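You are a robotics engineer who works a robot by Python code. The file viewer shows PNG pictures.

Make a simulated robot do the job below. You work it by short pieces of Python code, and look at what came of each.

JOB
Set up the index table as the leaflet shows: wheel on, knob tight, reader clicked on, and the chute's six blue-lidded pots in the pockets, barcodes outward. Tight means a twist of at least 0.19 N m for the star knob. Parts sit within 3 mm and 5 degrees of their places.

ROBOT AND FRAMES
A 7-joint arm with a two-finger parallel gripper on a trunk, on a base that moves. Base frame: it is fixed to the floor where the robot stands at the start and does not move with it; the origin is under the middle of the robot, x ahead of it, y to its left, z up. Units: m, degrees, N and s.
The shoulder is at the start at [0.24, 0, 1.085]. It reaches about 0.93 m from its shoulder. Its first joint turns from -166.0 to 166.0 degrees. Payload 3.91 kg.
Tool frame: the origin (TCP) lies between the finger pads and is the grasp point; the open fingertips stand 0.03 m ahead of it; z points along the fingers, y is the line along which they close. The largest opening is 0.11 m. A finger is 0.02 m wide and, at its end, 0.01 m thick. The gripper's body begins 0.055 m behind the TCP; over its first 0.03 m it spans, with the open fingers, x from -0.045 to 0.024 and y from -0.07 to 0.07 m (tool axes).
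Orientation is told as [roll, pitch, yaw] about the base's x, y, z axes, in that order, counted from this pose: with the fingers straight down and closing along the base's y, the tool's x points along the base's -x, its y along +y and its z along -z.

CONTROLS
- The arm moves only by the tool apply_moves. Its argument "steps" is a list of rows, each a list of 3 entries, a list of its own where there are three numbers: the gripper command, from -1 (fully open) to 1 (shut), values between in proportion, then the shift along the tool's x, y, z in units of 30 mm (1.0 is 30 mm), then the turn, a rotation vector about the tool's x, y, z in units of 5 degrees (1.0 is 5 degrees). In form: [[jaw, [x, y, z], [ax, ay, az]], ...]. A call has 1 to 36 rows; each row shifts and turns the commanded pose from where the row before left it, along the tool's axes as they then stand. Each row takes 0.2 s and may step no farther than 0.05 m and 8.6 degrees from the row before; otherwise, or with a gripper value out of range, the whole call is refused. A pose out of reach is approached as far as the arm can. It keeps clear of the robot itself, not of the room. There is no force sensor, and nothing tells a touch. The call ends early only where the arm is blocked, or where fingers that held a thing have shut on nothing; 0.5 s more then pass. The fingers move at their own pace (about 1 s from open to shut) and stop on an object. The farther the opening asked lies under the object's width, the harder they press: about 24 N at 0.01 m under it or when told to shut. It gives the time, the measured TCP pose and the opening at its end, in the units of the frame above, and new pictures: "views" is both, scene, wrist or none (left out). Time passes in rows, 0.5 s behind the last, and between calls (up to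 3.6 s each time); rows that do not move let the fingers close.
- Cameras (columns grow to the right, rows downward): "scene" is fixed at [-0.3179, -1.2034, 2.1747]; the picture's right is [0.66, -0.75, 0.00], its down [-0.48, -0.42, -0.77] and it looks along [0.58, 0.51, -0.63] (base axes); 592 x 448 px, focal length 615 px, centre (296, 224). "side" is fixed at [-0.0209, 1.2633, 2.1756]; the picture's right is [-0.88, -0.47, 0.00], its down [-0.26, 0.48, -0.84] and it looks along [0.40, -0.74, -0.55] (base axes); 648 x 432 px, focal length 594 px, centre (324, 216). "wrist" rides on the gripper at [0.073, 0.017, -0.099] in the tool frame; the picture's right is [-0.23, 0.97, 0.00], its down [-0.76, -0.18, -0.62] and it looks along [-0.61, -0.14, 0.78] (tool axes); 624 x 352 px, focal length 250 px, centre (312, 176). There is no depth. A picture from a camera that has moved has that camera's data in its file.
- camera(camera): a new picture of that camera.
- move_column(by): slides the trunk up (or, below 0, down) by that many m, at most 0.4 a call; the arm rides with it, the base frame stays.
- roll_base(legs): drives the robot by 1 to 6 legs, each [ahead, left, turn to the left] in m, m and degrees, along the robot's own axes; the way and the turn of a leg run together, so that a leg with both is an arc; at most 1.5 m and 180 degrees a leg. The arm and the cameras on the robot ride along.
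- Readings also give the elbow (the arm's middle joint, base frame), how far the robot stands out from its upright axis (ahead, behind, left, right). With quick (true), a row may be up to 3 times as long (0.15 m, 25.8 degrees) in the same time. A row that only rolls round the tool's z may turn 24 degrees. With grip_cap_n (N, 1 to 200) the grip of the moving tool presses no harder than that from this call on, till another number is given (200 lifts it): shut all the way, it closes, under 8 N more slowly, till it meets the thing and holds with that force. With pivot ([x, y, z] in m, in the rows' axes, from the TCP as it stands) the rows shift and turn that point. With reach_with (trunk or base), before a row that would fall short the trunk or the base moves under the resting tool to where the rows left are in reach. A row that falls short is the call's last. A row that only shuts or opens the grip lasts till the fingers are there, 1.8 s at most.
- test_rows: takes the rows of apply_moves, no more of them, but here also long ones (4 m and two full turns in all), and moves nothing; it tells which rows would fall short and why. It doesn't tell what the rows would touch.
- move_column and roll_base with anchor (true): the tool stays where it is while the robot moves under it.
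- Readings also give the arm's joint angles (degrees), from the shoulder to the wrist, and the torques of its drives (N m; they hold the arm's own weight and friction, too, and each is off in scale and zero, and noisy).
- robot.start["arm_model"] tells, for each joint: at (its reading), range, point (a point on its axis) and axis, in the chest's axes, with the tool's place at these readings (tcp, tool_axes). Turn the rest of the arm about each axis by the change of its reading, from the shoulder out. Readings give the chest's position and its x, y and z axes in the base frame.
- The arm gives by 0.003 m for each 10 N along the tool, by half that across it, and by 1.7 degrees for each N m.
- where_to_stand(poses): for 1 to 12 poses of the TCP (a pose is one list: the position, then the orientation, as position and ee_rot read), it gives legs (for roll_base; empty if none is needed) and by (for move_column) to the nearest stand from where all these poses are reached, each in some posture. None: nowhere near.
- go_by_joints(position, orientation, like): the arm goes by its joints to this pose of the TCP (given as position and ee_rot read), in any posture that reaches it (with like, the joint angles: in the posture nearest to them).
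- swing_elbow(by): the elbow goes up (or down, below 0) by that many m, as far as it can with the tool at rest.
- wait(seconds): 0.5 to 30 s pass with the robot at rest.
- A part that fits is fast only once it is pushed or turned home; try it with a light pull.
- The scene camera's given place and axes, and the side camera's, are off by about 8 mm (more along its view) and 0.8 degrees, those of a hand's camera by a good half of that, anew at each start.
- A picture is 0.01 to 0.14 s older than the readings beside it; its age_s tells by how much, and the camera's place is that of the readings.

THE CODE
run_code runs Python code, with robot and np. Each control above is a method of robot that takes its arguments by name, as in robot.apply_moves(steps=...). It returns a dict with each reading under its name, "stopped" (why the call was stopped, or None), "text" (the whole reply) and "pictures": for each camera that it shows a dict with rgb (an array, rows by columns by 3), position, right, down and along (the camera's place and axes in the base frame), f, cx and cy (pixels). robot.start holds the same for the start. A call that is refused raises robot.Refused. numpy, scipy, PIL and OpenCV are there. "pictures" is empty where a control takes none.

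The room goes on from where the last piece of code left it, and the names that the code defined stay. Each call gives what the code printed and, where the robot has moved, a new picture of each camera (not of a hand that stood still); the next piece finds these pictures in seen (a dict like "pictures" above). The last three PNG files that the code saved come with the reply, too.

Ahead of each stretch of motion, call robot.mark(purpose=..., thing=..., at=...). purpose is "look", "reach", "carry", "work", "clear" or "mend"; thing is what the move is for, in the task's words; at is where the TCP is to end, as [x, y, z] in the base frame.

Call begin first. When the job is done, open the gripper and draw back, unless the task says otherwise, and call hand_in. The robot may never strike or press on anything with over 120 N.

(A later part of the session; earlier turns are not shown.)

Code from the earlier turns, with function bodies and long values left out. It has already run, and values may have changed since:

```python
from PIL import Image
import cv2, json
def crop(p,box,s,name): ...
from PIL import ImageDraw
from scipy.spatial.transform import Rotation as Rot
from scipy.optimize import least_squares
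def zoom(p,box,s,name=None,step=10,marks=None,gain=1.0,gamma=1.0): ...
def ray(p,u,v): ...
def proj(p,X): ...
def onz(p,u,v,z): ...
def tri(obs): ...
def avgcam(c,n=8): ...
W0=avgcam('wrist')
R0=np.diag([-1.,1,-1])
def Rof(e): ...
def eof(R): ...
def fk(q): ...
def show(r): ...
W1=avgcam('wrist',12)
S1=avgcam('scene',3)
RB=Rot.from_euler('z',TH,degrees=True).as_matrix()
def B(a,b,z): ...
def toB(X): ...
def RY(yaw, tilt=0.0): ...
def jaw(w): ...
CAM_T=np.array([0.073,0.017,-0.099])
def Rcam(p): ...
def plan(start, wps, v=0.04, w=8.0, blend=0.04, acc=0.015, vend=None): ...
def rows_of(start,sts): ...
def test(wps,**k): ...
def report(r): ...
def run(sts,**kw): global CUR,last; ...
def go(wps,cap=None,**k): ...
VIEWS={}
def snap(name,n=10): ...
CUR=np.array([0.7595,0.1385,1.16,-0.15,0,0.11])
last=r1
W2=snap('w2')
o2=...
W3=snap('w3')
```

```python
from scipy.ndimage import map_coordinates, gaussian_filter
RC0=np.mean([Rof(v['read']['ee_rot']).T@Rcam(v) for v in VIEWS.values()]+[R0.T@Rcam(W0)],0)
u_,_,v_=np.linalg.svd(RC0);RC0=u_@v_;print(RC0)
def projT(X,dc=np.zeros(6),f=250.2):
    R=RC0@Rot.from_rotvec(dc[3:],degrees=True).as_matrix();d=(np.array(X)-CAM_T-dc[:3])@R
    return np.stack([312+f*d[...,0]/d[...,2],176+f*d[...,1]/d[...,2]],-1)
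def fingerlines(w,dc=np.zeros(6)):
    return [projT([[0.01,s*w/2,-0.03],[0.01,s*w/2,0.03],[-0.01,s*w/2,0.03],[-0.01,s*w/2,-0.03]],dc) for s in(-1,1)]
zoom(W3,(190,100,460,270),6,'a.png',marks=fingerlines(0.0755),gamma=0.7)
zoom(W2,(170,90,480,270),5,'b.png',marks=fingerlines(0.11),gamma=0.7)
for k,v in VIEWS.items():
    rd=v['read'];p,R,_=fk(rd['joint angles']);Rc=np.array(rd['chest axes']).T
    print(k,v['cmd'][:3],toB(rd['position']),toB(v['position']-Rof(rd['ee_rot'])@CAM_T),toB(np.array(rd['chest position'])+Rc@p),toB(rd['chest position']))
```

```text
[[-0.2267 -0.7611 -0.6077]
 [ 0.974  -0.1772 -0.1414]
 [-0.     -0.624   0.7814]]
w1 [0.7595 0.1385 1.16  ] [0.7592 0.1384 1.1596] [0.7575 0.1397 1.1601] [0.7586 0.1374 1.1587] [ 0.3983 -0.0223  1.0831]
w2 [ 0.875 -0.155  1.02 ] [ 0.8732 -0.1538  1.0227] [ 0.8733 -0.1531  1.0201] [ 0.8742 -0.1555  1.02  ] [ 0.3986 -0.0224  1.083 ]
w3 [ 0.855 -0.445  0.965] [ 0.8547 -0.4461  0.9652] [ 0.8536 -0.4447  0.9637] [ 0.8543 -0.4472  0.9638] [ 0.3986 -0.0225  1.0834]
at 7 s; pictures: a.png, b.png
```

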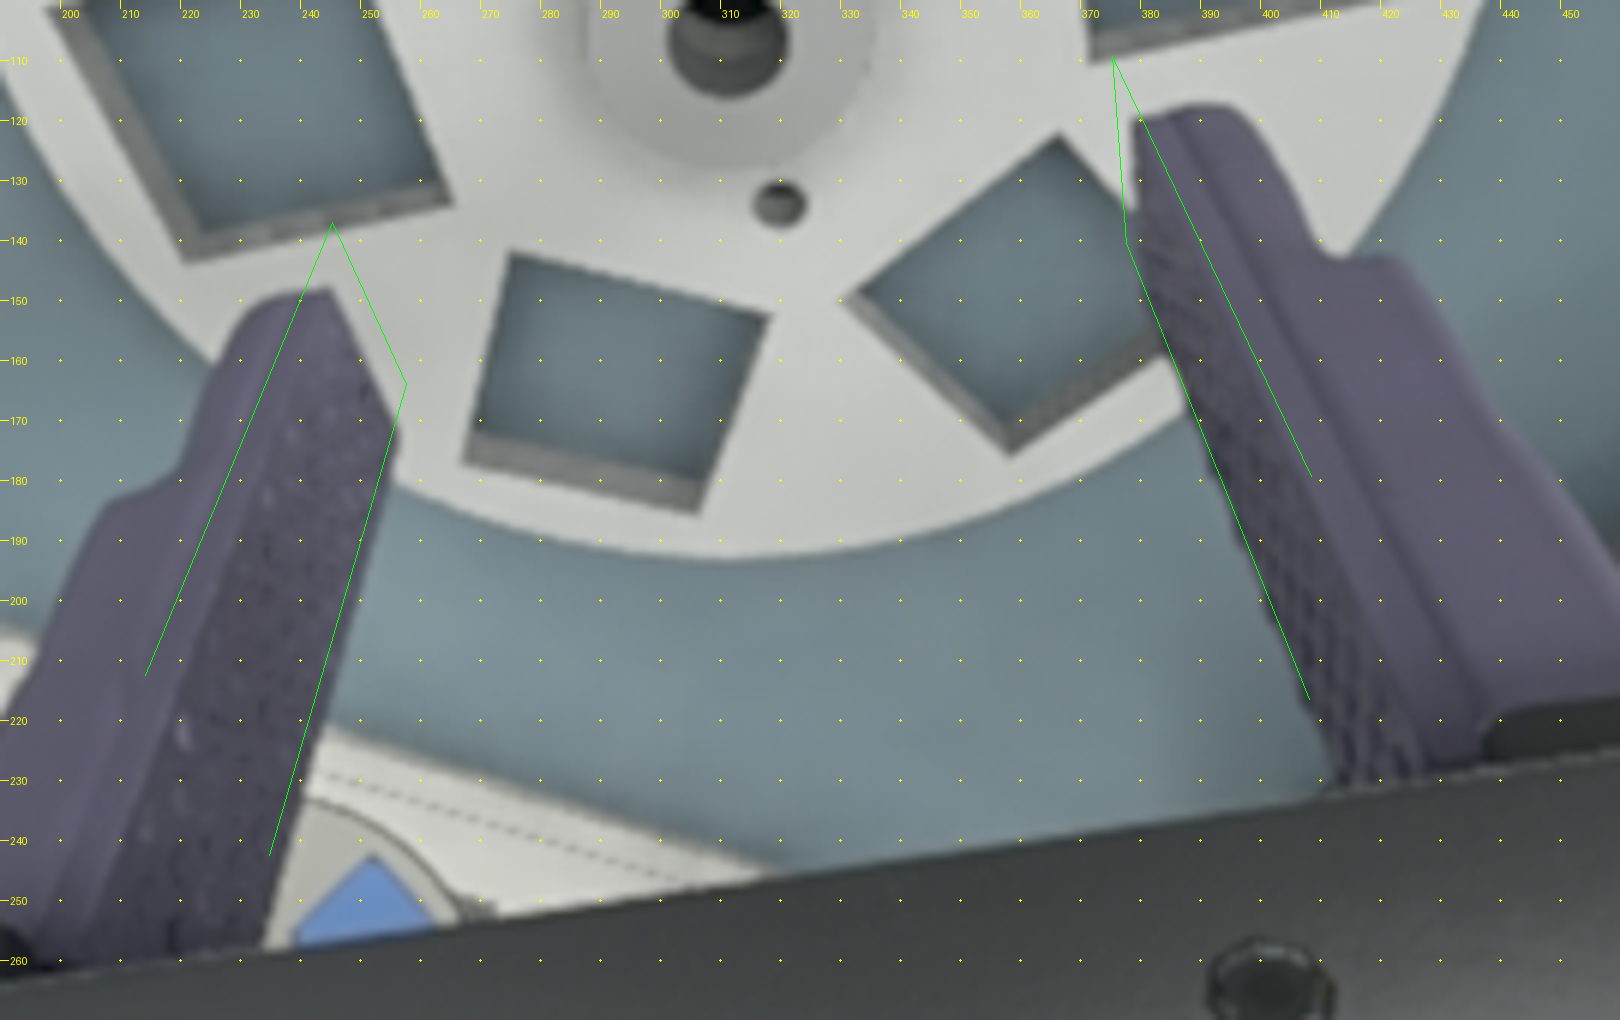

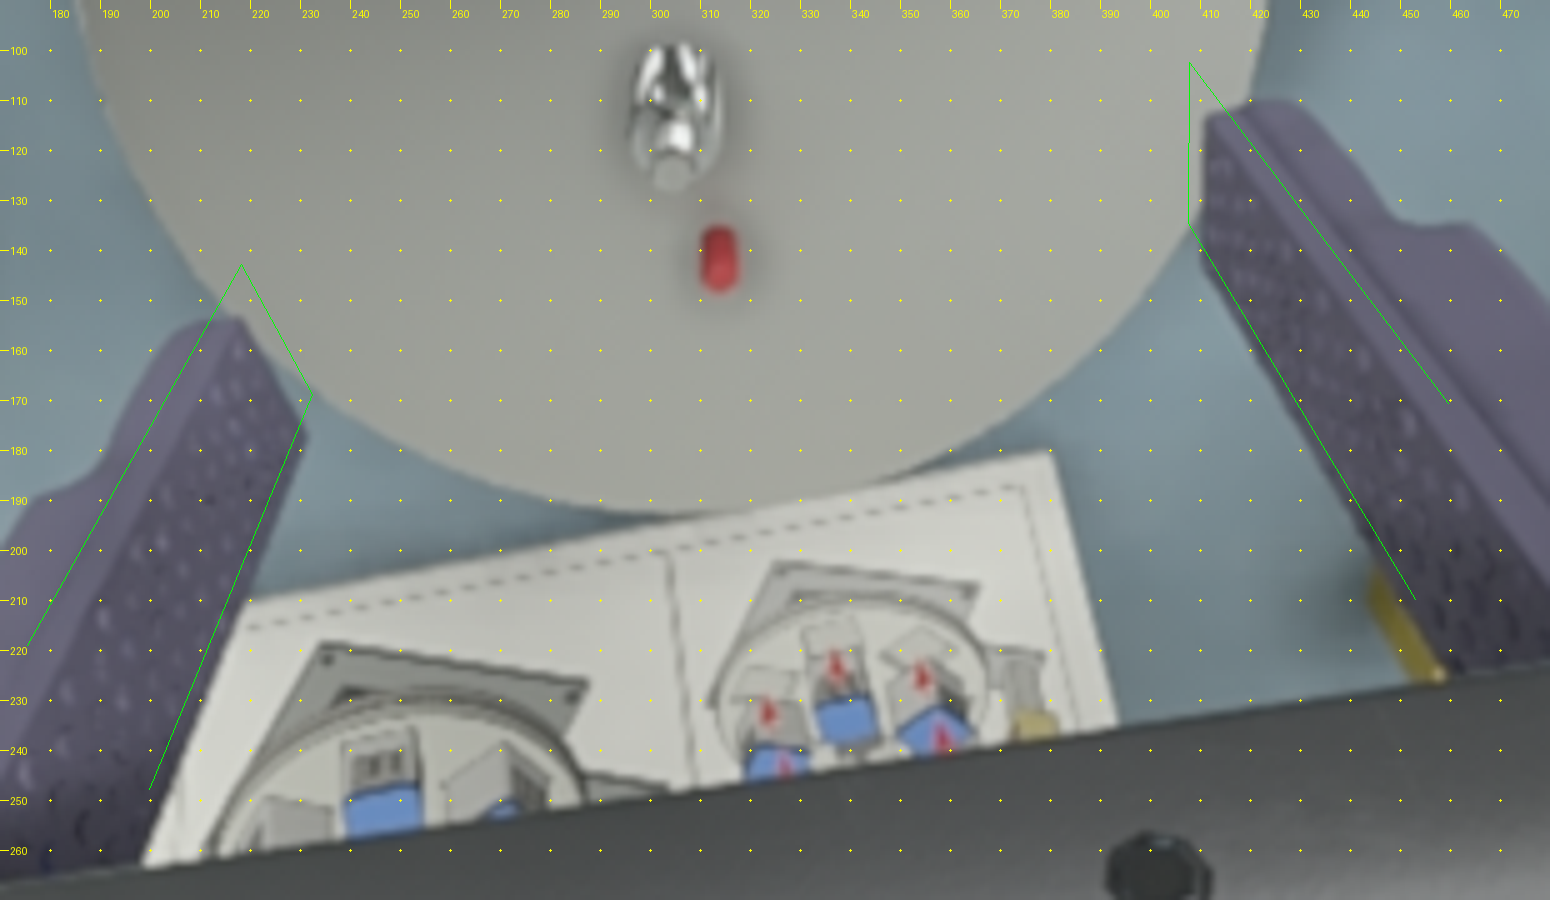

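```python
PAR={};PRI={}
def par(n,v,s=None):
    PAR[n]=np.atleast_1d(np.array(v,float))
    if s is not None: PRI[n]=(PAR[n].copy(),np.ones_like(PAR[n])*np.array(s))
par('cam',np.zeros(6),[.004]*3+[.5]*3)
par('fing',[0.009,0.03],[.001,.0007])
def addview(k,s=(0.0006,0.08)): par('v_'+k,np.zeros(6),[s[0]]*3+[s[1]]*3)
for k in VIEWS: addview(k)
def toolpose(P,k):
    c=VIEWS[k]['cmd'];d=P['v_'+k]
    return c[:3]+d[:3],Rot.from_rotvec(d[3:],degrees=True).as_matrix()@RB.T@RY(c[3],c[4])
def campose(P,k):
    p,R=toolpose(P,k);dc=P['cam']
    return p+R@(CAM_T+dc[:3]),R@RC0@Rot.from_rotvec(dc[3:],degrees=True).as_matrix()
def prj(P,k,X,cp=None):
    p,R=cp or campose(P,k);d=(np.array(X)-p)@R
    z=np.maximum(d[...,2],1e-3)
    return np.stack([312+250.2*d[...,0]/z,176+250.2*d[...,1]/z],-1)
def cam(k):
    p,R=campose(PAR,k);return dict(position=p,right=R[:,0],down=R[:,1],along=R[:,2],f=250.2,cx=312.,cy=176.,rgb=VIEWS[k]['rgb'])
def gmask(k):
    v=VIEWS[k]
    if 'mask' in v: return v['mask']
    a=v['rgb'];m=((a[...,2]>a[...,1]+6)&(a[...,0]>a[...,1]+1)&(a[...,2]>a[...,0]+4)&(a[...,2]<150)).astype(np.uint8)
    m=cv2.morphologyEx(m,cv2.MORPH_OPEN,np.ones((5,5)))
    cv2.fillPoly(m,[np.array([[70,352],[100,262],[520,203],[560,203],[600,275],[590,352]])],1)
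    v['mask']=cv2.dilate(m,np.ones((11,11)))>0;return v['mask']
def rz(a): c,s=np.cos(np.radians(a)),np.sin(np.radians(a));return np.array([[c,-s,0],[s,c,0],[0,0,1]])
def circ(c,R,n):
    t=np.linspace(0,2*np.pi,n,endpoint=False)
    return np.array(c)+R*np.c_[np.cos(t),np.sin(t),0*t],np.c_[-np.sin(t),np.cos(t),0*t]
def poly(C,n,m=0.12):
    C=np.array(C);X=[];T=[]
    for i in range(len(C)):
        a,b=C[i],C[(i+1)%len(C)];t=np.linspace(m,1-m,n)[:,None]
        X.append(a+(b-a)*t);T.append(np.tile((b-a)/np.linalg.norm(b-a),(n,1)))
    return np.vstack(X),np.vstack(T)
par('wshape',[0.11,0.0525,0.098,0.022]);par('hub',[0.012,0.0075,0.034,0.0038])
def wheel_local(P):
    R,ri,ro,h=P['wshape'];X,T=circ([0,0,0],R,120);Xs=[X];Ts=[T]
    x,t=poly([[ri,-h,0],[ro,-h,0],[ro,h,0],[ri,h,0]],7)
    for i in range(6):
        M=rz(30+60*i);Xs.append(x@M.T);Ts.append(t@M.T)
    hh,rb,rp,rh=P['hub']
    for c,r,n in(([0,0,hh],rb,20),([rp,0,0],rh,12)):
        x,t=circ(c,r,n);Xs.append(x);Ts.append(t)
    return np.vstack(Xs),np.vstack(Ts)
def wheel_at(name):
    def f(P):
        X,T=wheel_local(P);w=P[name];M=rz(w[3])
        if len(w)>4: M=Rot.from_rotvec([w[4],w[5],0],degrees=True).as_matrix()@M
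        return X@M.T+w[:3],T@M.T
    return f
EDG={};PTS=[];EXTRA={}
def edges(k,name,fn,rng=3,thr=8,sig=0.5,sel=None,chan=None):
    X,T=fn(PAR);u=prj(PAR,k,X);t=prj(PAR,k,X+T*1e-4)-u;t/=np.linalg.norm(t,axis=1)[:,None]+1e-12;n=np.c_[-t[:,1],t[:,0]]
    a=VIEWS[k]['rgb'] if chan is None else chan(VIEWS[k]['rgb'])[...,None]
    m=gmask(k);idx=[];obs=[]
    s=np.arange(-rng-1,rng+1.01,0.25)
    for i in range(len(u)):
        if sel is not None and not sel(i,u[i]): continue
        if not(4<u[i,0]<620 and 4<u[i,1]<348) or m[int(u[i,1]),int(u[i,0])]: continue
        pr=0
        for o in(-1,0,1):
            q=u[i]+s[:,None]*n[i]+o*0.7*t[i]-0.5
            pr=pr+np.array([map_coordinates(a[...,c],[q[:,1],q[:,0]],order=1,mode='nearest') for c in range(a.shape[2])])/3
        g=np.linalg.norm(gaussian_filter(pr,(0,2.5),order=(0,1),mode='nearest'),axis=0)*4
        j=np.argmax(g[4:-4])+4
        if g[j]<thr or g[j]<g[j-1] or g[j]<g[j+1]: continue
        d=s[j]+0.25*0.5*(g[j-1]-g[j+1])/(g[j-1]-2*g[j]+g[j+1]-1e-9)
        idx.append(i);obs.append(u[i]+d*n[i])
    if idx: EDG[(k,name)]=(fn,np.array(idx),np.array(obs),n[idx],sig)
    else: EDG.pop((k,name),None)
FING=[(0.0755,-1,1,(245,147.7)),(0.0755,-1,-1,(256.7,172.3)),(0.0755,1,1,(378.3,119.3)),(0.11,-1,1,(218,153)),(0.11,-1,-1,(231.5,177)),(0.11,1,1,(410.8,112.7)),(0.11,1,-1,(410.4,143))]
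def resid(P,views=None,detail=False):
    out={};cps={};cache={}
    def cp(k):
        if k not in cps: cps[k]=campose(P,k)
        return cps[k]
    for (k,name),(fn,idx,obs,n,sig) in EDG.items():
        if views and k not in views: continue
        if name not in cache: cache[name]=fn(P)[0]
        out[(k,name)]=((prj(P,k,cache[name][idx],cp(k))-obs)*n).sum(1)/sig
    for i,(k,name,fn,uv,sig) in enumerate(PTS):
        if views and k not in views: continue
        out[(k,name,i)]=((prj(P,k,fn(P),cp(k))-np.array(uv))/sig).ravel()
    hw,tz=P['fing']
    out['fing']=(projT([[sx*hw,sy*w/2,tz] for w,sy,sx,uv in FING],P['cam'])-[f[3] for f in FING]).ravel()/0.7
    for n,f in EXTRA.items(): out[n]=np.atleast_1d(f(P))
    pri=np.concatenate([(P[n]-m)/s for n,(m,s) in PRI.items()])
    if detail: return out
    r=np.concatenate(list(out.values()))
    r=np.sign(r)*np.sqrt(np.log1p((r/2)**2))*2   # robust
    return np.r_[r,pri]
def solve(names=None,views=None,quiet=False,show=None):
    names=names or list(PAR);x0=np.concatenate([PAR[n] for n in names])
    def un(x):
        P=dict(PAR);i=0
        for n in names: m=len(PAR[n]);P[n]=x[i:i+m];i+=m
        return P
    s=least_squares(lambda x:resid(un(x),views),x0,x_scale='jac',max_nfev=40)
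    PAR.update(un(s.x))
    if not quiet:
        sd=un(np.sqrt(np.abs(np.diag(np.linalg.pinv(s.jac.T@s.jac,rcond=1e-18)))))
        for n in names:
            if show is None or n in show: print(n,PAR[n],'+-',sd[n])
        print({k:(len(v),round(float(np.sqrt((v**2).mean())),2)) for k,v in resid(PAR,views,True).items()})
def pt(name,init,obs,sig=0.5):
    if name not in PAR: par(name,init)
    for k,uv in obs.items(): PTS.append((k,name,(lambda P,name=name:P[name]),uv,sig))
par('wheel0',[0.855,-0.446,0.863,41])
hubf=lambda P:P['wheel0'][:3]+[0,0,P['hub'][0]]
holef=lambda P:P['wheel0'][:3]+rz(P['wheel0'][3])@[P['hub'][2],0,0]
for k,a,b in[('w1',(32,177),(57.5,180.3)),('w2',(43,128.9),(87,137.9)),('w3',(311.3,106.7),(320,134))]:
    PTS.append((k,'hub',hubf,a,0.5));PTS.append((k,'hole',holef,b,0.5))
pt('sptop',[0.89,-0.164,0.93],{'w1':(156.3,181.3),'w2':(304.4,124.8)},0.7)
pt('pintop',[0.92,-0.164,0.914],{'w1':(172.3,189),'w2':(314,145)})
pt('posttop',[0.888,-0.023,0.927],{'w1':(233.3,164.8),'w2':(486.3,79.7)})
solve()
c=cam('w3')
for uv in[(366.3,58.3),(428.5,42.7),(426,98.5),(371.3,110.7),(443.5,55)]:
    print(rz(-PAR['wheel0'][3])@(onz(c,*uv,PAR['wheel0'][2])-PAR['wheel0'][:3]))
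```

```text
cam [ 0.0025 -0.      0.0056  0.0857  0.026   0.1078] +- [0.0007 0.0006 0.0009 0.3099 0.206  0.1735]
fing [0.0093 0.0298] +- [0.0002 0.0007]
v_w1 [ 0.0001 -0.      0.     -0.0215 -0.0131  0.0509] +- [0.0006 0.0006 0.0006 0.0752 0.0781 0.0727]
v_w2 [-0.0003  0.0001 -0.0001  0.0271  0.0145 -0.0517] +- [0.0005 0.0006 0.0006 0.0778 0.0784 0.0729]
v_w3 [ 0.0002 -0.0001  0.0001 -0.0013 -0.006  -0.0015] +- [0.0005 0.0006 0.0006 0.08   0.0796 0.08  ]
wshape [-23.4582 -38.8476  35.8059  19.2483] +- [10858.7098 10857.8302  6104.4312  9607.2344]
hub [  0.0138 122.8945   0.0326  58.203 ] +- [   0.0007 5994.4219    0.0004 7674.013 ]
wheel0 [ 0.8569 -0.4452  0.8592 41.4899] +- [0.0009 0.0008 0.0017 1.0047]
sptop [ 0.8906 -0.1656  0.9252] +- [0.0014 0.001  0.0025]
pintop [ 0.9224 -0.1644  0.9075] +- [0.0014 0.001  0.0022]
posttop [ 0.8879 -0.0242  0.922 ] +- [0.001  0.0009 0.0015]
{('w1', 'hub', 0): (2, 0.63), ('w1', 'hole', 1): (2, 0.09), ('w2', 'hub', 2): (2, 0.27), ('w2', 'hole', 3): (2, 0.28), ('w3', 'hub', 4): (2, 0.03), ('w3', 'hole', 5): (2, 0.18), ('w1', 'sptop', 6): (2, 0.95), ('w2', 'sptop', 7): (2, 0.35), ('w1', 'pintop', 8): (2, 0.32), ('w2', 'pintop', 9): (2, 0.16), ('w1', 'posttop', 10): (2, 0.59), ('w2', 'posttop', 11): (2, 0.24), 'fing': (14, 0.41)}
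[-0.0211  0.0471  0.    ]
[-0.021   0.0914  0.    ]
[0.0211 0.0913 0.    ]
[0.0211 0.0469 0.    ]
[-0.0099  0.1025  0.    ]
at 7 s; pictures: none, as the robot has not moved
```

```python
par('wshape',[0.103,0.047,0.0914,0.0211],0.01);par('hub',[0.0138,0.0076,0.0326,0.004],0.01)
wf0=wheel_at('wheel0')
c=cam('w2')
for z in (0.893,0.898):
    print([np.linalg.norm(onz(c,*uv,z)[:2]-PAR['sptop'][:2]).round(4) for uv in[(184,75),(425,75),(305,192.6)]])
par('plat',[0.8895,-0.165,0.895,0.103],0.02)
platf=lambda P:circ(P['plat'][:3],P['plat'][3],160)
def farside(k):
    X,T=platf(PAR);p=campose(PAR,k)[0];N=np.c_[T[:,1],-T[:,0]]
    ok=((p-X)[:,:2]*N).sum(1)<-0.005
    return lambda i,u:ok[i]
EXTRA['axis']=lambda P:(P['plat'][:2]-P['sptop'][:2])/0.0001
for rng in(4,2.5,1.5):
    for k in['w1','w2','w3']:
        edges(k,'wheel0',wf0,rng=min(rng,2.5))
        if k!='w3': edges(k,'plat',platf,rng=rng,sel=farside(k),thr=5)
    solve(quiet=rng>2)
def ov(k,fns,box=(0,0,624,352),s=2.5,name='a.png',**kw):
    im=zoom(VIEWS[k],box,s,None,**kw);d=ImageDraw.Draw(im)
    for fn in fns:
        X=fn(PAR)[0] if callable(fn) else fn
        for u,v in prj(PAR,k,X):
            x,y=(u-box[0])*s,(v-box[1])*s;d.ellipse([x-1.2,y-1.2,x+1.2,y+1.2],fill=(0,255,0))
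    im.save(name)
ov('w2',[wf0,platf],step=20);ov('w3',[wf0,platf],name='b.png',step=20)
```

```text
[np.float64(0.1068), np.float64(0.107), np.float64(0.1052)]
[np.float64(0.1049), np.float64(0.1054), np.float64(0.1006)]
cam [ 0.003  -0.0001  0.0057 -0.0645  0.1023  0.2118] +- [0.0003 0.0003 0.0008 0.0671 0.0756 0.083 ]
fing [0.0094 0.0298] +- [0.0002 0.0007]
v_w1 [ 0.0003 -0.0006 -0.0002  0.031  -0.0001  0.0315] +- [0.0005 0.0005 0.0005 0.0578 0.0656 0.0539]
v_w2 [-0.0004  0.0013  0.0001  0.0778  0.001  -0.0571] +- [0.0004 0.0004 0.0004 0.0585 0.0635 0.0528]
v_w3 [ 0.0001 -0.0007  0.     -0.0704 -0.0673  0.0108] +- [0.0005 0.0006 0.0005 0.065  0.0646 0.0606]
wshape [0.1038 0.0475 0.092  0.0213] +- [0.0002 0.0001 0.0002 0.0001]
hub [0.0139 0.0078 0.0328 0.0039] +- [0.0001 0.0001 0.0001 0.0001]
wheel0 [ 0.8577 -0.4453  0.8577 41.4285] +- [0.0006 0.0006 0.001  0.1021]
sptop [ 0.8886 -0.1635  0.9285] +- [0.0006 0.0005 0.0016]
pintop [ 0.9217 -0.1628  0.9092] +- [0.0011 0.0008 0.0018]
posttop [ 0.8875 -0.0234  0.9238] +- [0.0007 0.0007 0.0013]
plat [ 0.8886 -0.1635  0.8968  0.1049] +- [0.0006 0.0005 0.0011 0.0004]
{('w1', 'wheel0'): (248, 0.35), ('w1', 'plat'): (56, 0.47), ('w2', 'wheel0'): (234, 0.24), ('w2', 'plat'): (113, 1.02), ('w3', 'wheel0'): (248, 0.28), ('w1', 'hub', 0): (2, 1.06), ('w1', 'hole', 1): (2, 0.69), ('w2', 'hub', 2): (2, 0.58), ('w2', 'hole', 3): (2, 0.41), ('w3', 'hub', 4): (2, 0.46), ('w3', 'hole', 5): (2, 0.28), ('w1', 'sptop', 6): (2, 1.17), ('w2', 'sptop', 7): (2, 1.0), ('w1', 'pintop', 8): (2, 0.13), ('w2', 'pintop', 9): (2, 0.07), ('w1', 'posttop', 10): (2, 0.39), ('w2', 'posttop', 11): (2, 0.17), 'fing': (14, 0.44), 'axis': (2, 0.09)}
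at 7 s; pictures: a.png, b.png
```

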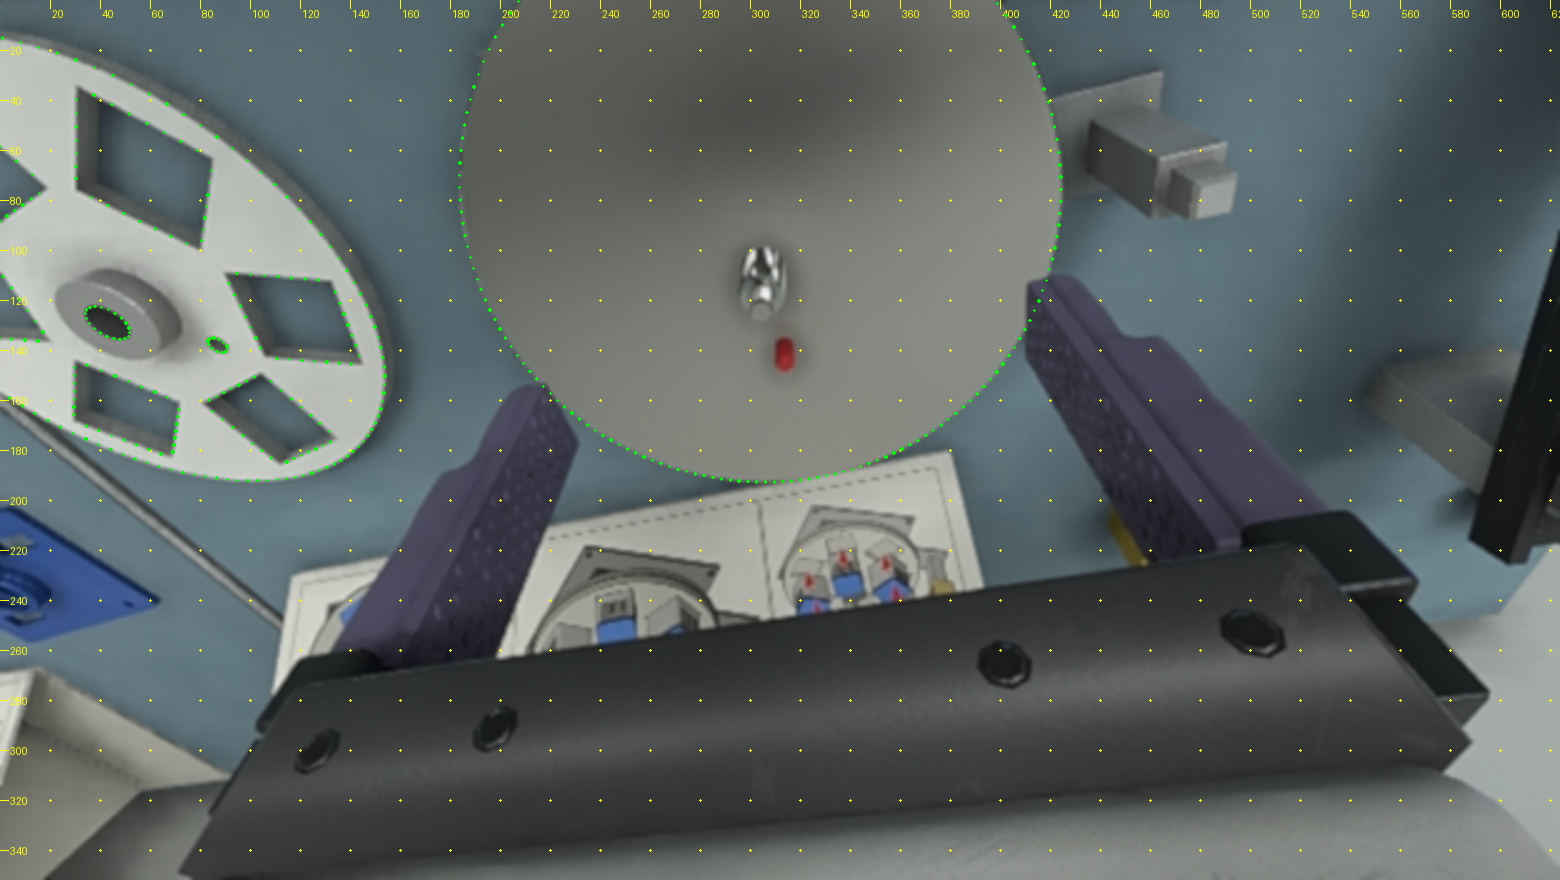

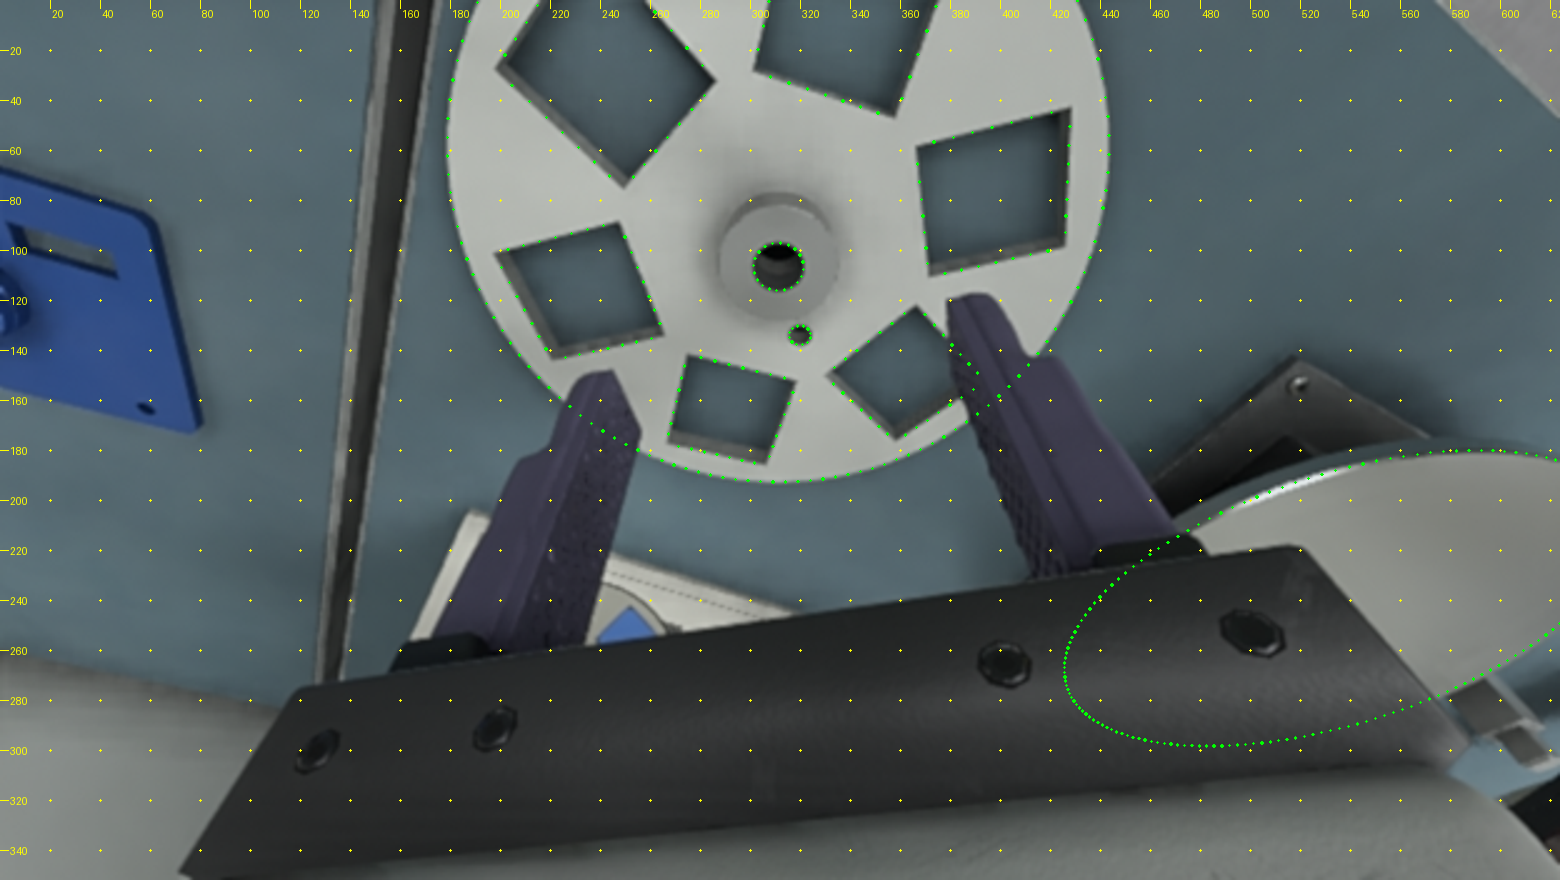

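```python
robot.mark(purpose='reach',thing='wheel',at=list(B(0.8576,-0.4448,0.8902)))
g=[0.8576,-0.4448,0.8902,41.4,0,0.056]
sts=plan(CUR,[g],v=0.03,vend=0.008)
sts=np.vstack([sts,g,g[:5]+[0.0]])
run(sts)
W4=snap('w4');addview('w4')
par('wheel1',PAR['wheel0'].copy(),[0.01,0.01,0.01,5]);wf1=wheel_at('wheel1')
EXTRA['z1']=lambda P:(P['wheel1'][2]-P['wheel0'][2])/0.0001
for rng in(4,2):
    edges('w4','wheel1',wf1,rng=rng);solve(quiet=rng>2)
ov('w4',[wf1],step=20)
```

```text
t 9.6 stopped None cmd [ 0.8576 -0.4448  0.8902 41.4     0.      0.    ] 
 read-cmd mm [-1.9  0.5 -0.2] rot [ 0.08  0.07 -0.3 ] open 0.0002
 q [4.6, 99.5, 97.6, 91.1, -99.4, -82.4, -135.8] tau [0.13, 15.2, -9.17, -4.26, 0.18, 0.2, 0.24] elbow [ 0.8487 -0.0869  1.1404] chest z 1.0827
cam [ 0.003  -0.0001  0.0057 -0.0741  0.1054  0.2174] +- [0.0003 0.0003 0.0008 0.0664 0.0745 0.0824]
fing [0.0094 0.0298] +- [0.0002 0.0007]
v_w1 [ 0.0003 -0.0007 -0.0001  0.0259  0.0032  0.032 ] +- [0.0005 0.0005 0.0005 0.057  0.0654 0.0539]
v_w2 [-0.0004  0.0013  0.0002  0.0731  0.0052 -0.0569] +- [0.0004 0.0004 0.0004 0.058  0.0633 0.0528]
v_w3 [ 0.0001 -0.0007  0.0001 -0.0745 -0.0642  0.0095] +- [0.0005 0.0006 0.0004 0.0644 0.0643 0.0606]
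wshape [0.1038 0.0475 0.092  0.0213] +- [0.0002 0.0001 0.0002 0.0001]
hub [0.0139 0.0078 0.0328 0.0039] +- [0.0001 0.0001 0.0001 0.0001]
wheel0 [ 0.8577 -0.4453  0.8578 41.4235] +- [0.0006 0.0006 0.0009 0.1021]
sptop [ 0.8886 -0.1635  0.9286] +- [0.0006 0.0005 0.0016]
pintop [ 0.9217 -0.1628  0.9093] +- [0.0011 0.0008 0.0017]
posttop [ 0.8875 -0.0234  0.9239] +- [0.0007 0.0007 0.0013]
plat [ 0.8886 -0.1635  0.8968  0.1049] +- [0.0006 0.0005 0.001  0.0004]
v_w4 [-0.      0.     -0.0002  0.017  -0.0022 -0.0001] +- [0.0006 0.0006 0.0004 0.078  0.0773 0.08  ]
wheel1 [ 0.8577 -0.4453  0.8578 41.756 ] +- [0.0007 0.0007 0.0009 0.308 ]
{('w1', 'wheel0'): (248, 0.35), ('w1', 'plat'): (56, 0.47), ('w2', 'wheel0'): (234, 0.24), ('w2', 'plat'): (113, 1.02), ('w3', 'wheel0'): (248, 0.28), ('w4', 'wheel1'): (15, 1.93), ('w1', 'hub', 0): (2, 1.06), ('w1', 'hole', 1): (2, 0.69), ('w2', 'hub', 2): (2, 0.58), ('w2', 'hole', 3): (2, 0.41), ('w3', 'hub', 4): (2, 0.47), ('w3', 'hole', 5): (2, 0.28), ('w1', 'sptop', 6): (2, 1.17), ('w2', 'sptop', 7): (2, 0.99), ('w1', 'pintop', 8): (2, 0.13), ('w2', 'pintop', 9): (2, 0.07), ('w1', 'posttop', 10): (2, 0.39), ('w2', 'posttop', 11): (2, 0.17), 'fing': (14, 0.44), 'axis': (2, 0.09), 'z1': (1, 0.05)}
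at 10 s; pictures: scene, wrist, side, a.png
```

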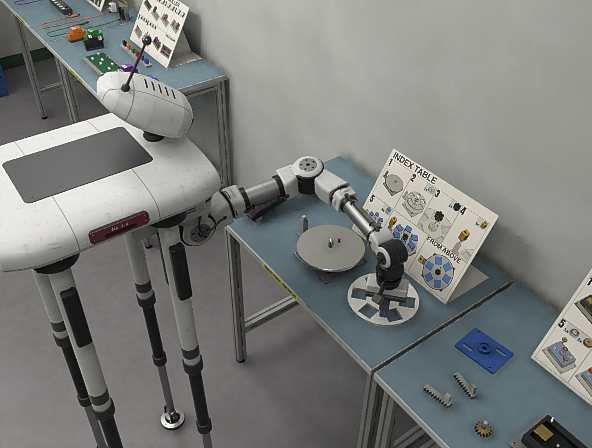

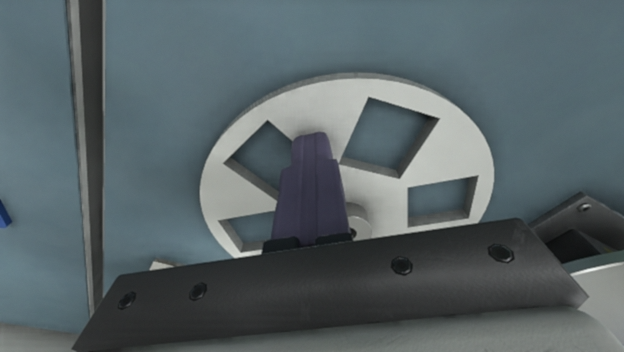

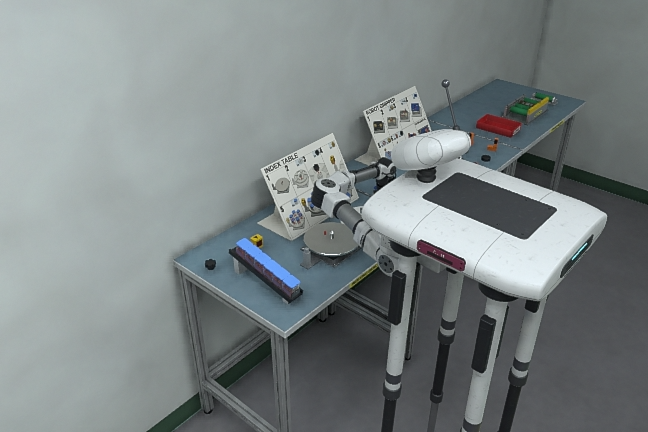

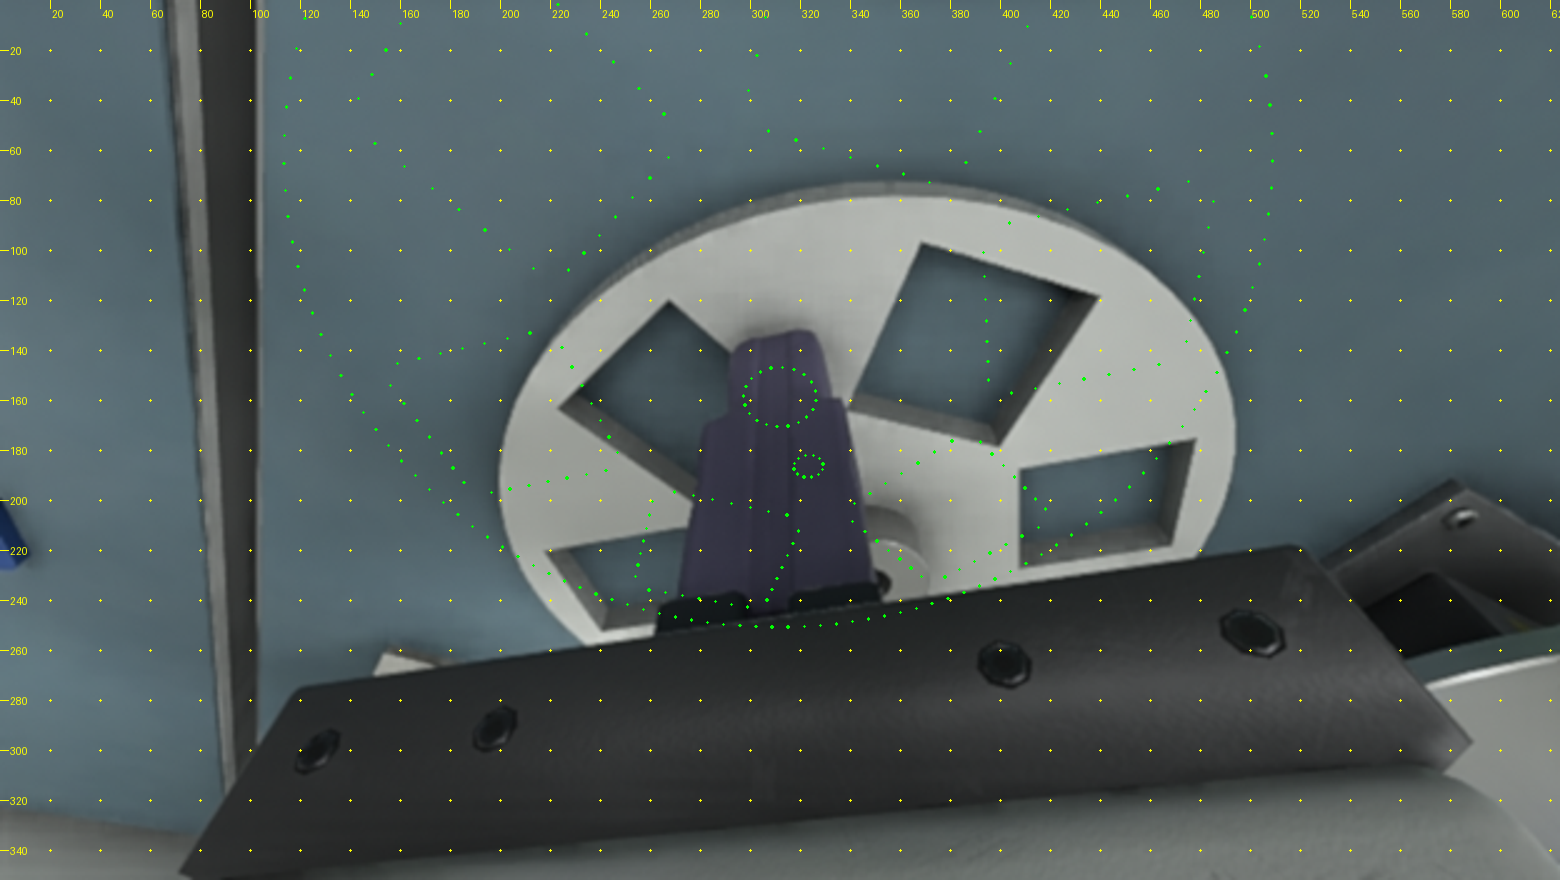

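```python
print(last['text']);print(sts)
EDG.pop(('w4','wheel1'));EXTRA.pop('z1')
c=cam('w4')
q=np.array([onz(c,*uv,0.8578) for uv in[(368.5,96.5),(440,118),(399.5,178.5),(338.5,163.5)]]);print(q)
cen=q.mean(0);d=(q[0]+q[1]-q[2]-q[3]);d/=np.linalg.norm(d);wc=cen-d*0.06975;ang=np.degrees(np.arctan2(d[1],d[0]))-150;print(wc,ang)
PRI.pop('wheel1');par('wheel1',[*wc,ang%360,0,0])
for rng in(4,3,2):
    edges('w4','wheel1',wf1,rng=rng);solve(['wheel1'],views=['w4'],quiet=rng>2)
ov('w4',[wf1,platf],step=20)
S4=avgcam('scene',3)
im1=zoom(S1,(320,230,470,355),5);im2=zoom(S4,(320,230,470,355),5)
im=Image.new('RGB',(1500,625));im.paste(im1,(0,0));im.paste(im2,(750,0));im.save('b.png')
zoom(W4,(250,100,390,250),8,'c.png',gamma=0.7,marks=fingerlines(0,PAR['cam']))
```

```text
time: 9.6
position: [0.736, -0.6228, 0.89]
ee_rot: [0.1, 0.0, 28.3]
opening: 0.0002
joint angles: [4.6, 99.5, 97.6, 91.1, -99.4, -82.4, -135.8]
joint torques: [0.13, 15.2, -9.17, -4.26, 0.18, 0.2, 0.24]
elbow: [0.8083, -0.2728, 1.1404]
joints allow a turn about the tool's z of: [300.0, -40.0]
trunk travel left (down, up): [-0.6, 0.083]
robot x, y, heading: [0.2504, -0.0787, -13.0]
stands out: [0.67, 0.34, 0.34, 0.48]
chest position: [0.3837, -0.1101, 1.0827]
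chest axes: [[0.9746, -0.2242, 0.0], [0.2242, 0.9746, 0.0], [0.0, 0.0, 1.0]]
[[ 0.8553 -0.445   0.9571 41.042   0.      0.073 ]
 [ 0.8559 -0.4449  0.9381 41.144   0.      0.0682]
 [ 0.8567 -0.4449  0.9171 41.256   0.      0.0628]
 [ 0.8572 -0.4448  0.9022 41.336   0.      0.059 ]
 [ 0.8575 -0.4448  0.8932 41.384   0.      0.0568]
 [ 0.8576 -0.4448  0.8902 41.4     0.      0.056 ]
 [ 0.8576 -0.4448  0.8902 41.4     0.      0.056 ]
 [ 0.8576 -0.4448  0.8902 41.4     0.      0.    ]]
[[ 0.8182 -0.4336  0.8578]
 [ 0.8096 -0.3922  0.8578]
 [ 0.853  -0.3834  0.8578]
 [ 0.8614 -0.4247  0.8578]]
[ 0.9039 -0.3945  0.8578] -318.459661974842
wheel1 [ 0.9045 -0.3936  0.8568 41.6065 -0.0359  0.0214] +- [0.0001 0.0001 0.0001 0.0578 0.1082 0.1261]
{('w4', 'wheel1'): (134, 0.4), 'fing': (14, 0.44), 'axis': (2, 0.09)}
scene noise 0.5378564577093261
at 10 s; pictures: a.png, b.png, c.png
```

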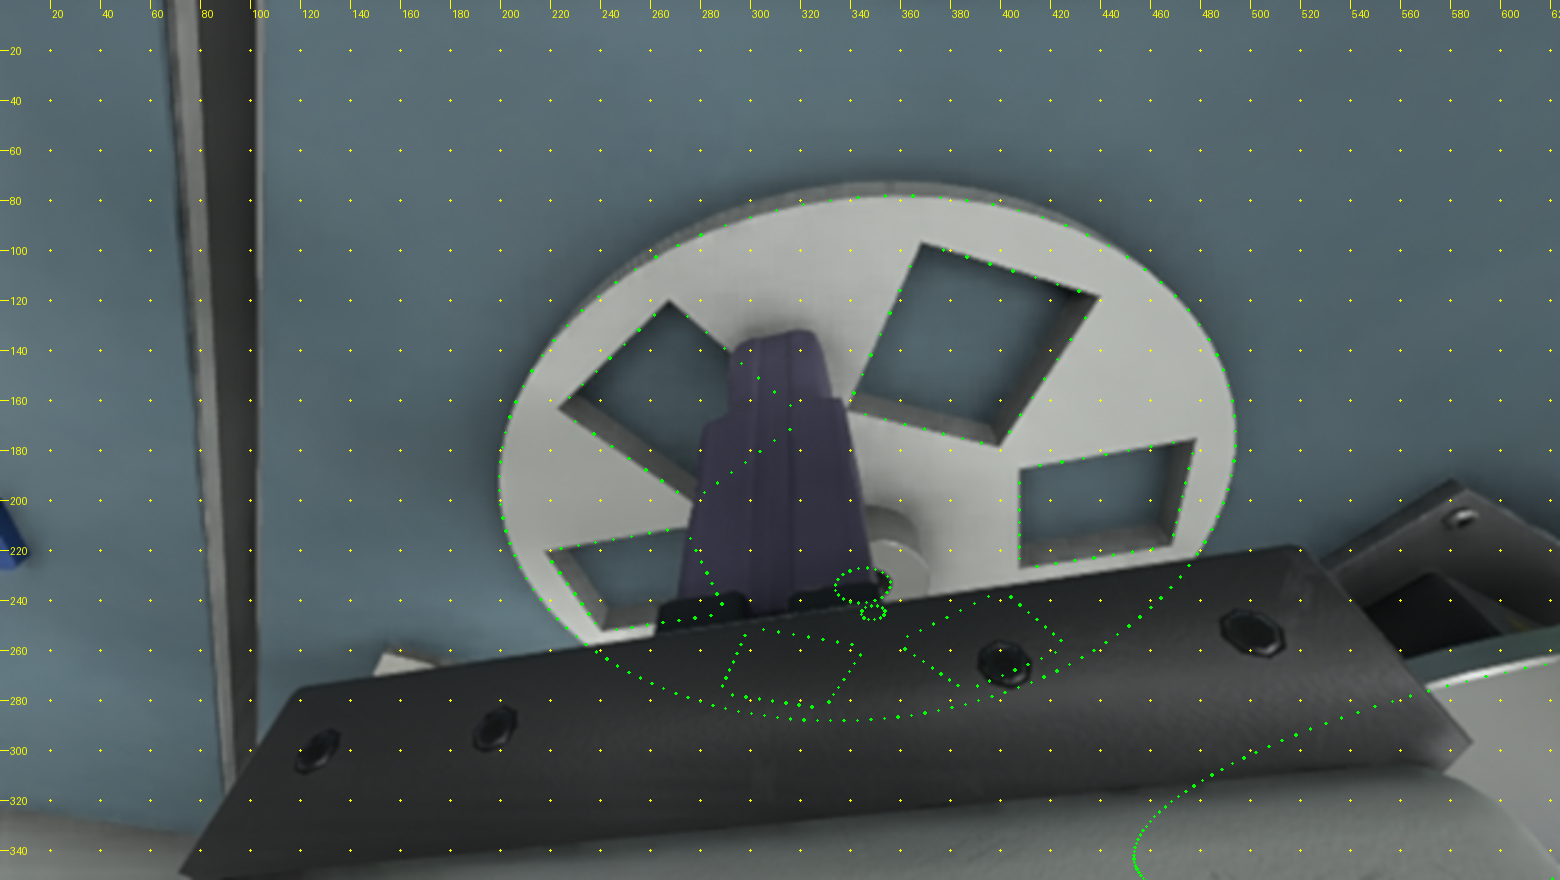

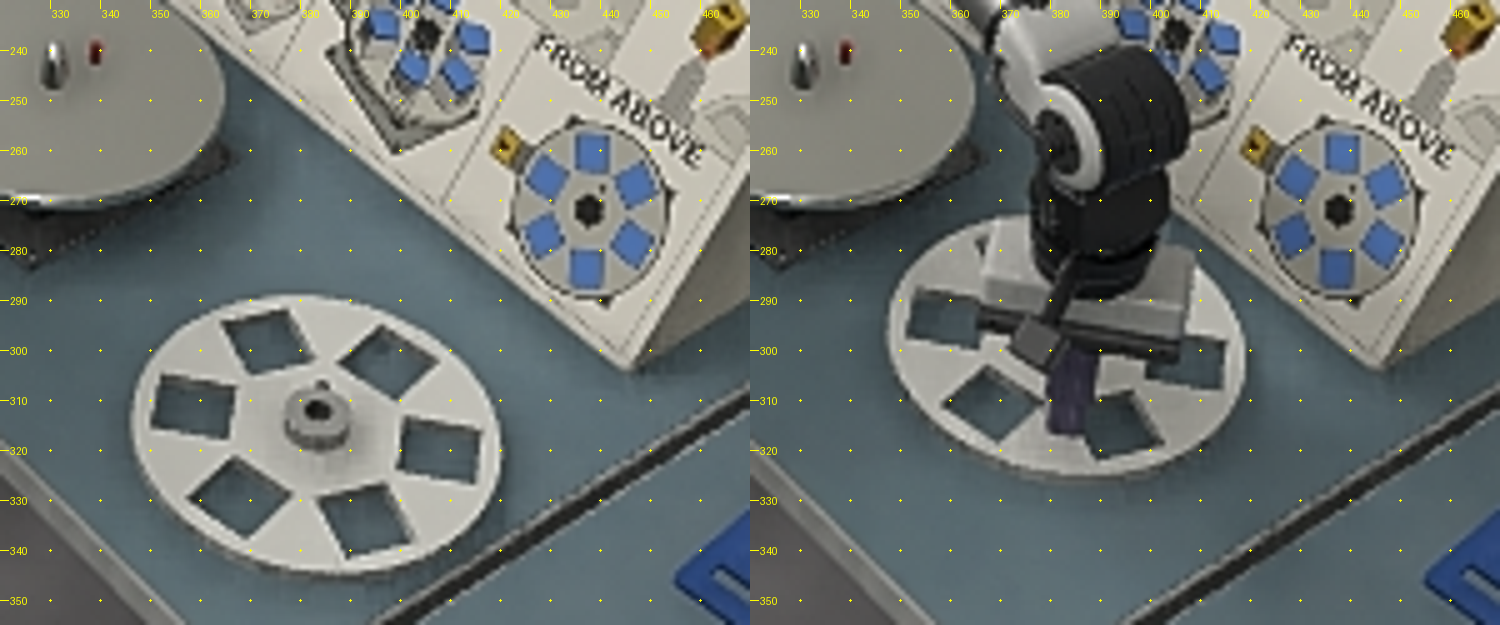

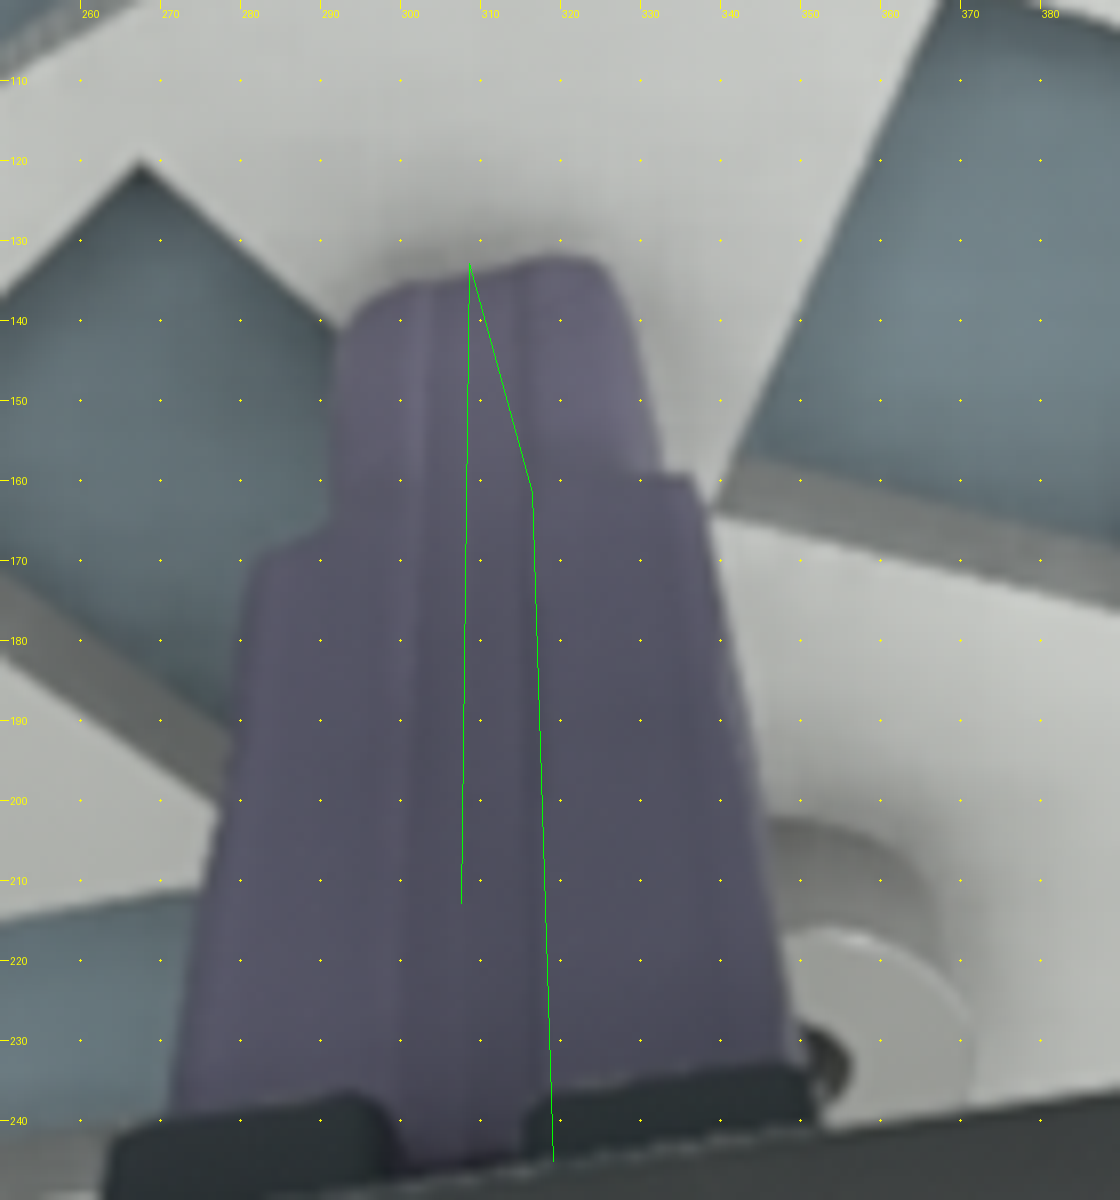

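```python
par('wheel1',PAR['wheel1'][:4]);EXTRA['z1']=lambda P:(P['wheel1'][2]-P['wheel0'][2])/0.0001
solve(show=['cam','fing','wheel0','wheel1','plat','v_w4','v_w3','v_w2','wshape'])
w=PAR['wheel1'];d=PAR['v_w4']
g=[w[0]-d[0],w[1]-d[1],w[2]+0.0325,41.5,0,0.064];print(g)
robot.mark(purpose='mend',thing='wheel',at=list(B(*g[:3])))
go([[CUR[0]+0.004,CUR[1]+0.004,0.925,41.4,0,0.064],[g[0],g[1],0.925,41.5,0,0.064],g],v=0.022,blend=0.018,vend=0.008,acc=0.01)
W5=snap('w5');addview('w5')
ov('w5',[wf1],step=20)
```

```text
cam [ 0.003  -0.0002  0.0057 -0.0774  0.116   0.2256] +- [0.0003 0.0003 0.0008 0.0626 0.0711 0.0805]
fing [0.0094 0.0298] +- [0.0002 0.0007]
v_w2 [-0.0004  0.0013  0.      0.0761  0.0094 -0.0566] +- [0.0004 0.0004 0.0004 0.0556 0.0624 0.0528]
v_w3 [ 0.0002 -0.0008 -0.0002 -0.0831 -0.0681  0.0098] +- [0.0005 0.0006 0.0004 0.063  0.0633 0.0605]
wshape [0.1038 0.0475 0.0921 0.0213] +- [0.0002 0.0001 0.0002 0.    ]
wheel0 [ 0.8577 -0.4454  0.8574 41.425 ] +- [0.0006 0.0006 0.0009 0.1017]
plat [ 0.8887 -0.1635  0.8966  0.1049] +- [0.0006 0.0005 0.001  0.0004]
v_w4 [ 0.     -0.      0.0004  0.0251 -0.0085 -0.    ] +- [0.0006 0.0006 0.0004 0.0647 0.0669 0.08  ]
wheel1 [ 0.9045 -0.3936  0.8574 41.604 ] +- [0.0007 0.0007 0.0009 0.1353]
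{('w1', 'wheel0'): (248, 0.37), ('w1', 'plat'): (56, 0.47), ('w2', 'wheel0'): (234, 0.25), ('w2', 'plat'): (113, 1.03), ('w3', 'wheel0'): (248, 0.26), ('w4', 'wheel1'): (134, 0.29), ('w1', 'hub', 0): (2, 1.06), ('w1', 'hole', 1): (2, 0.69), ('w2', 'hub', 2): (2, 0.59), ('w2', 'hole', 3): (2, 0.41), ('w3', 'hub', 4): (2, 0.47), ('w3', 'hole', 5): (2, 0.28), ('w1', 'sptop', 6): (2, 1.17), ('w2', 'sptop', 7): (2, 0.97), ('w1', 'pintop', 8): (2, 0.13), ('w2', 'pintop', 9): (2, 0.07), ('w1', 'posttop', 10): (2, 0.39), ('w2', 'posttop', 11): (2, 0.17), 'fing': (14, 0.45), 'axis': (2, 0.08), 'z1': (1, 0.12)}
[np.float64(0.9045472916386077), np.float64(-0.3935725712175958), np.float64(0.8899234708141548), 41.5, 0, 0.064]
t 11.5 stopped None cmd [ 0.9045 -0.3936  0.8899 41.5     0.      0.064 ] 
 read-cmd mm [-0.7  2.   0.9] rot [0. 0. 0.] open 0.0634
 q [-3.2, 99.3, 97.5, 92.2, -99.1, -82.3, -129.5] tau [0.7, 14.87, -8.65, -4.14, 0.2, 0.32, 0.15] elbow [ 0.8571 -0.0375  1.1368] chest z 1.0827
at 12 s; pictures: scene, wrist, side, a.png
```

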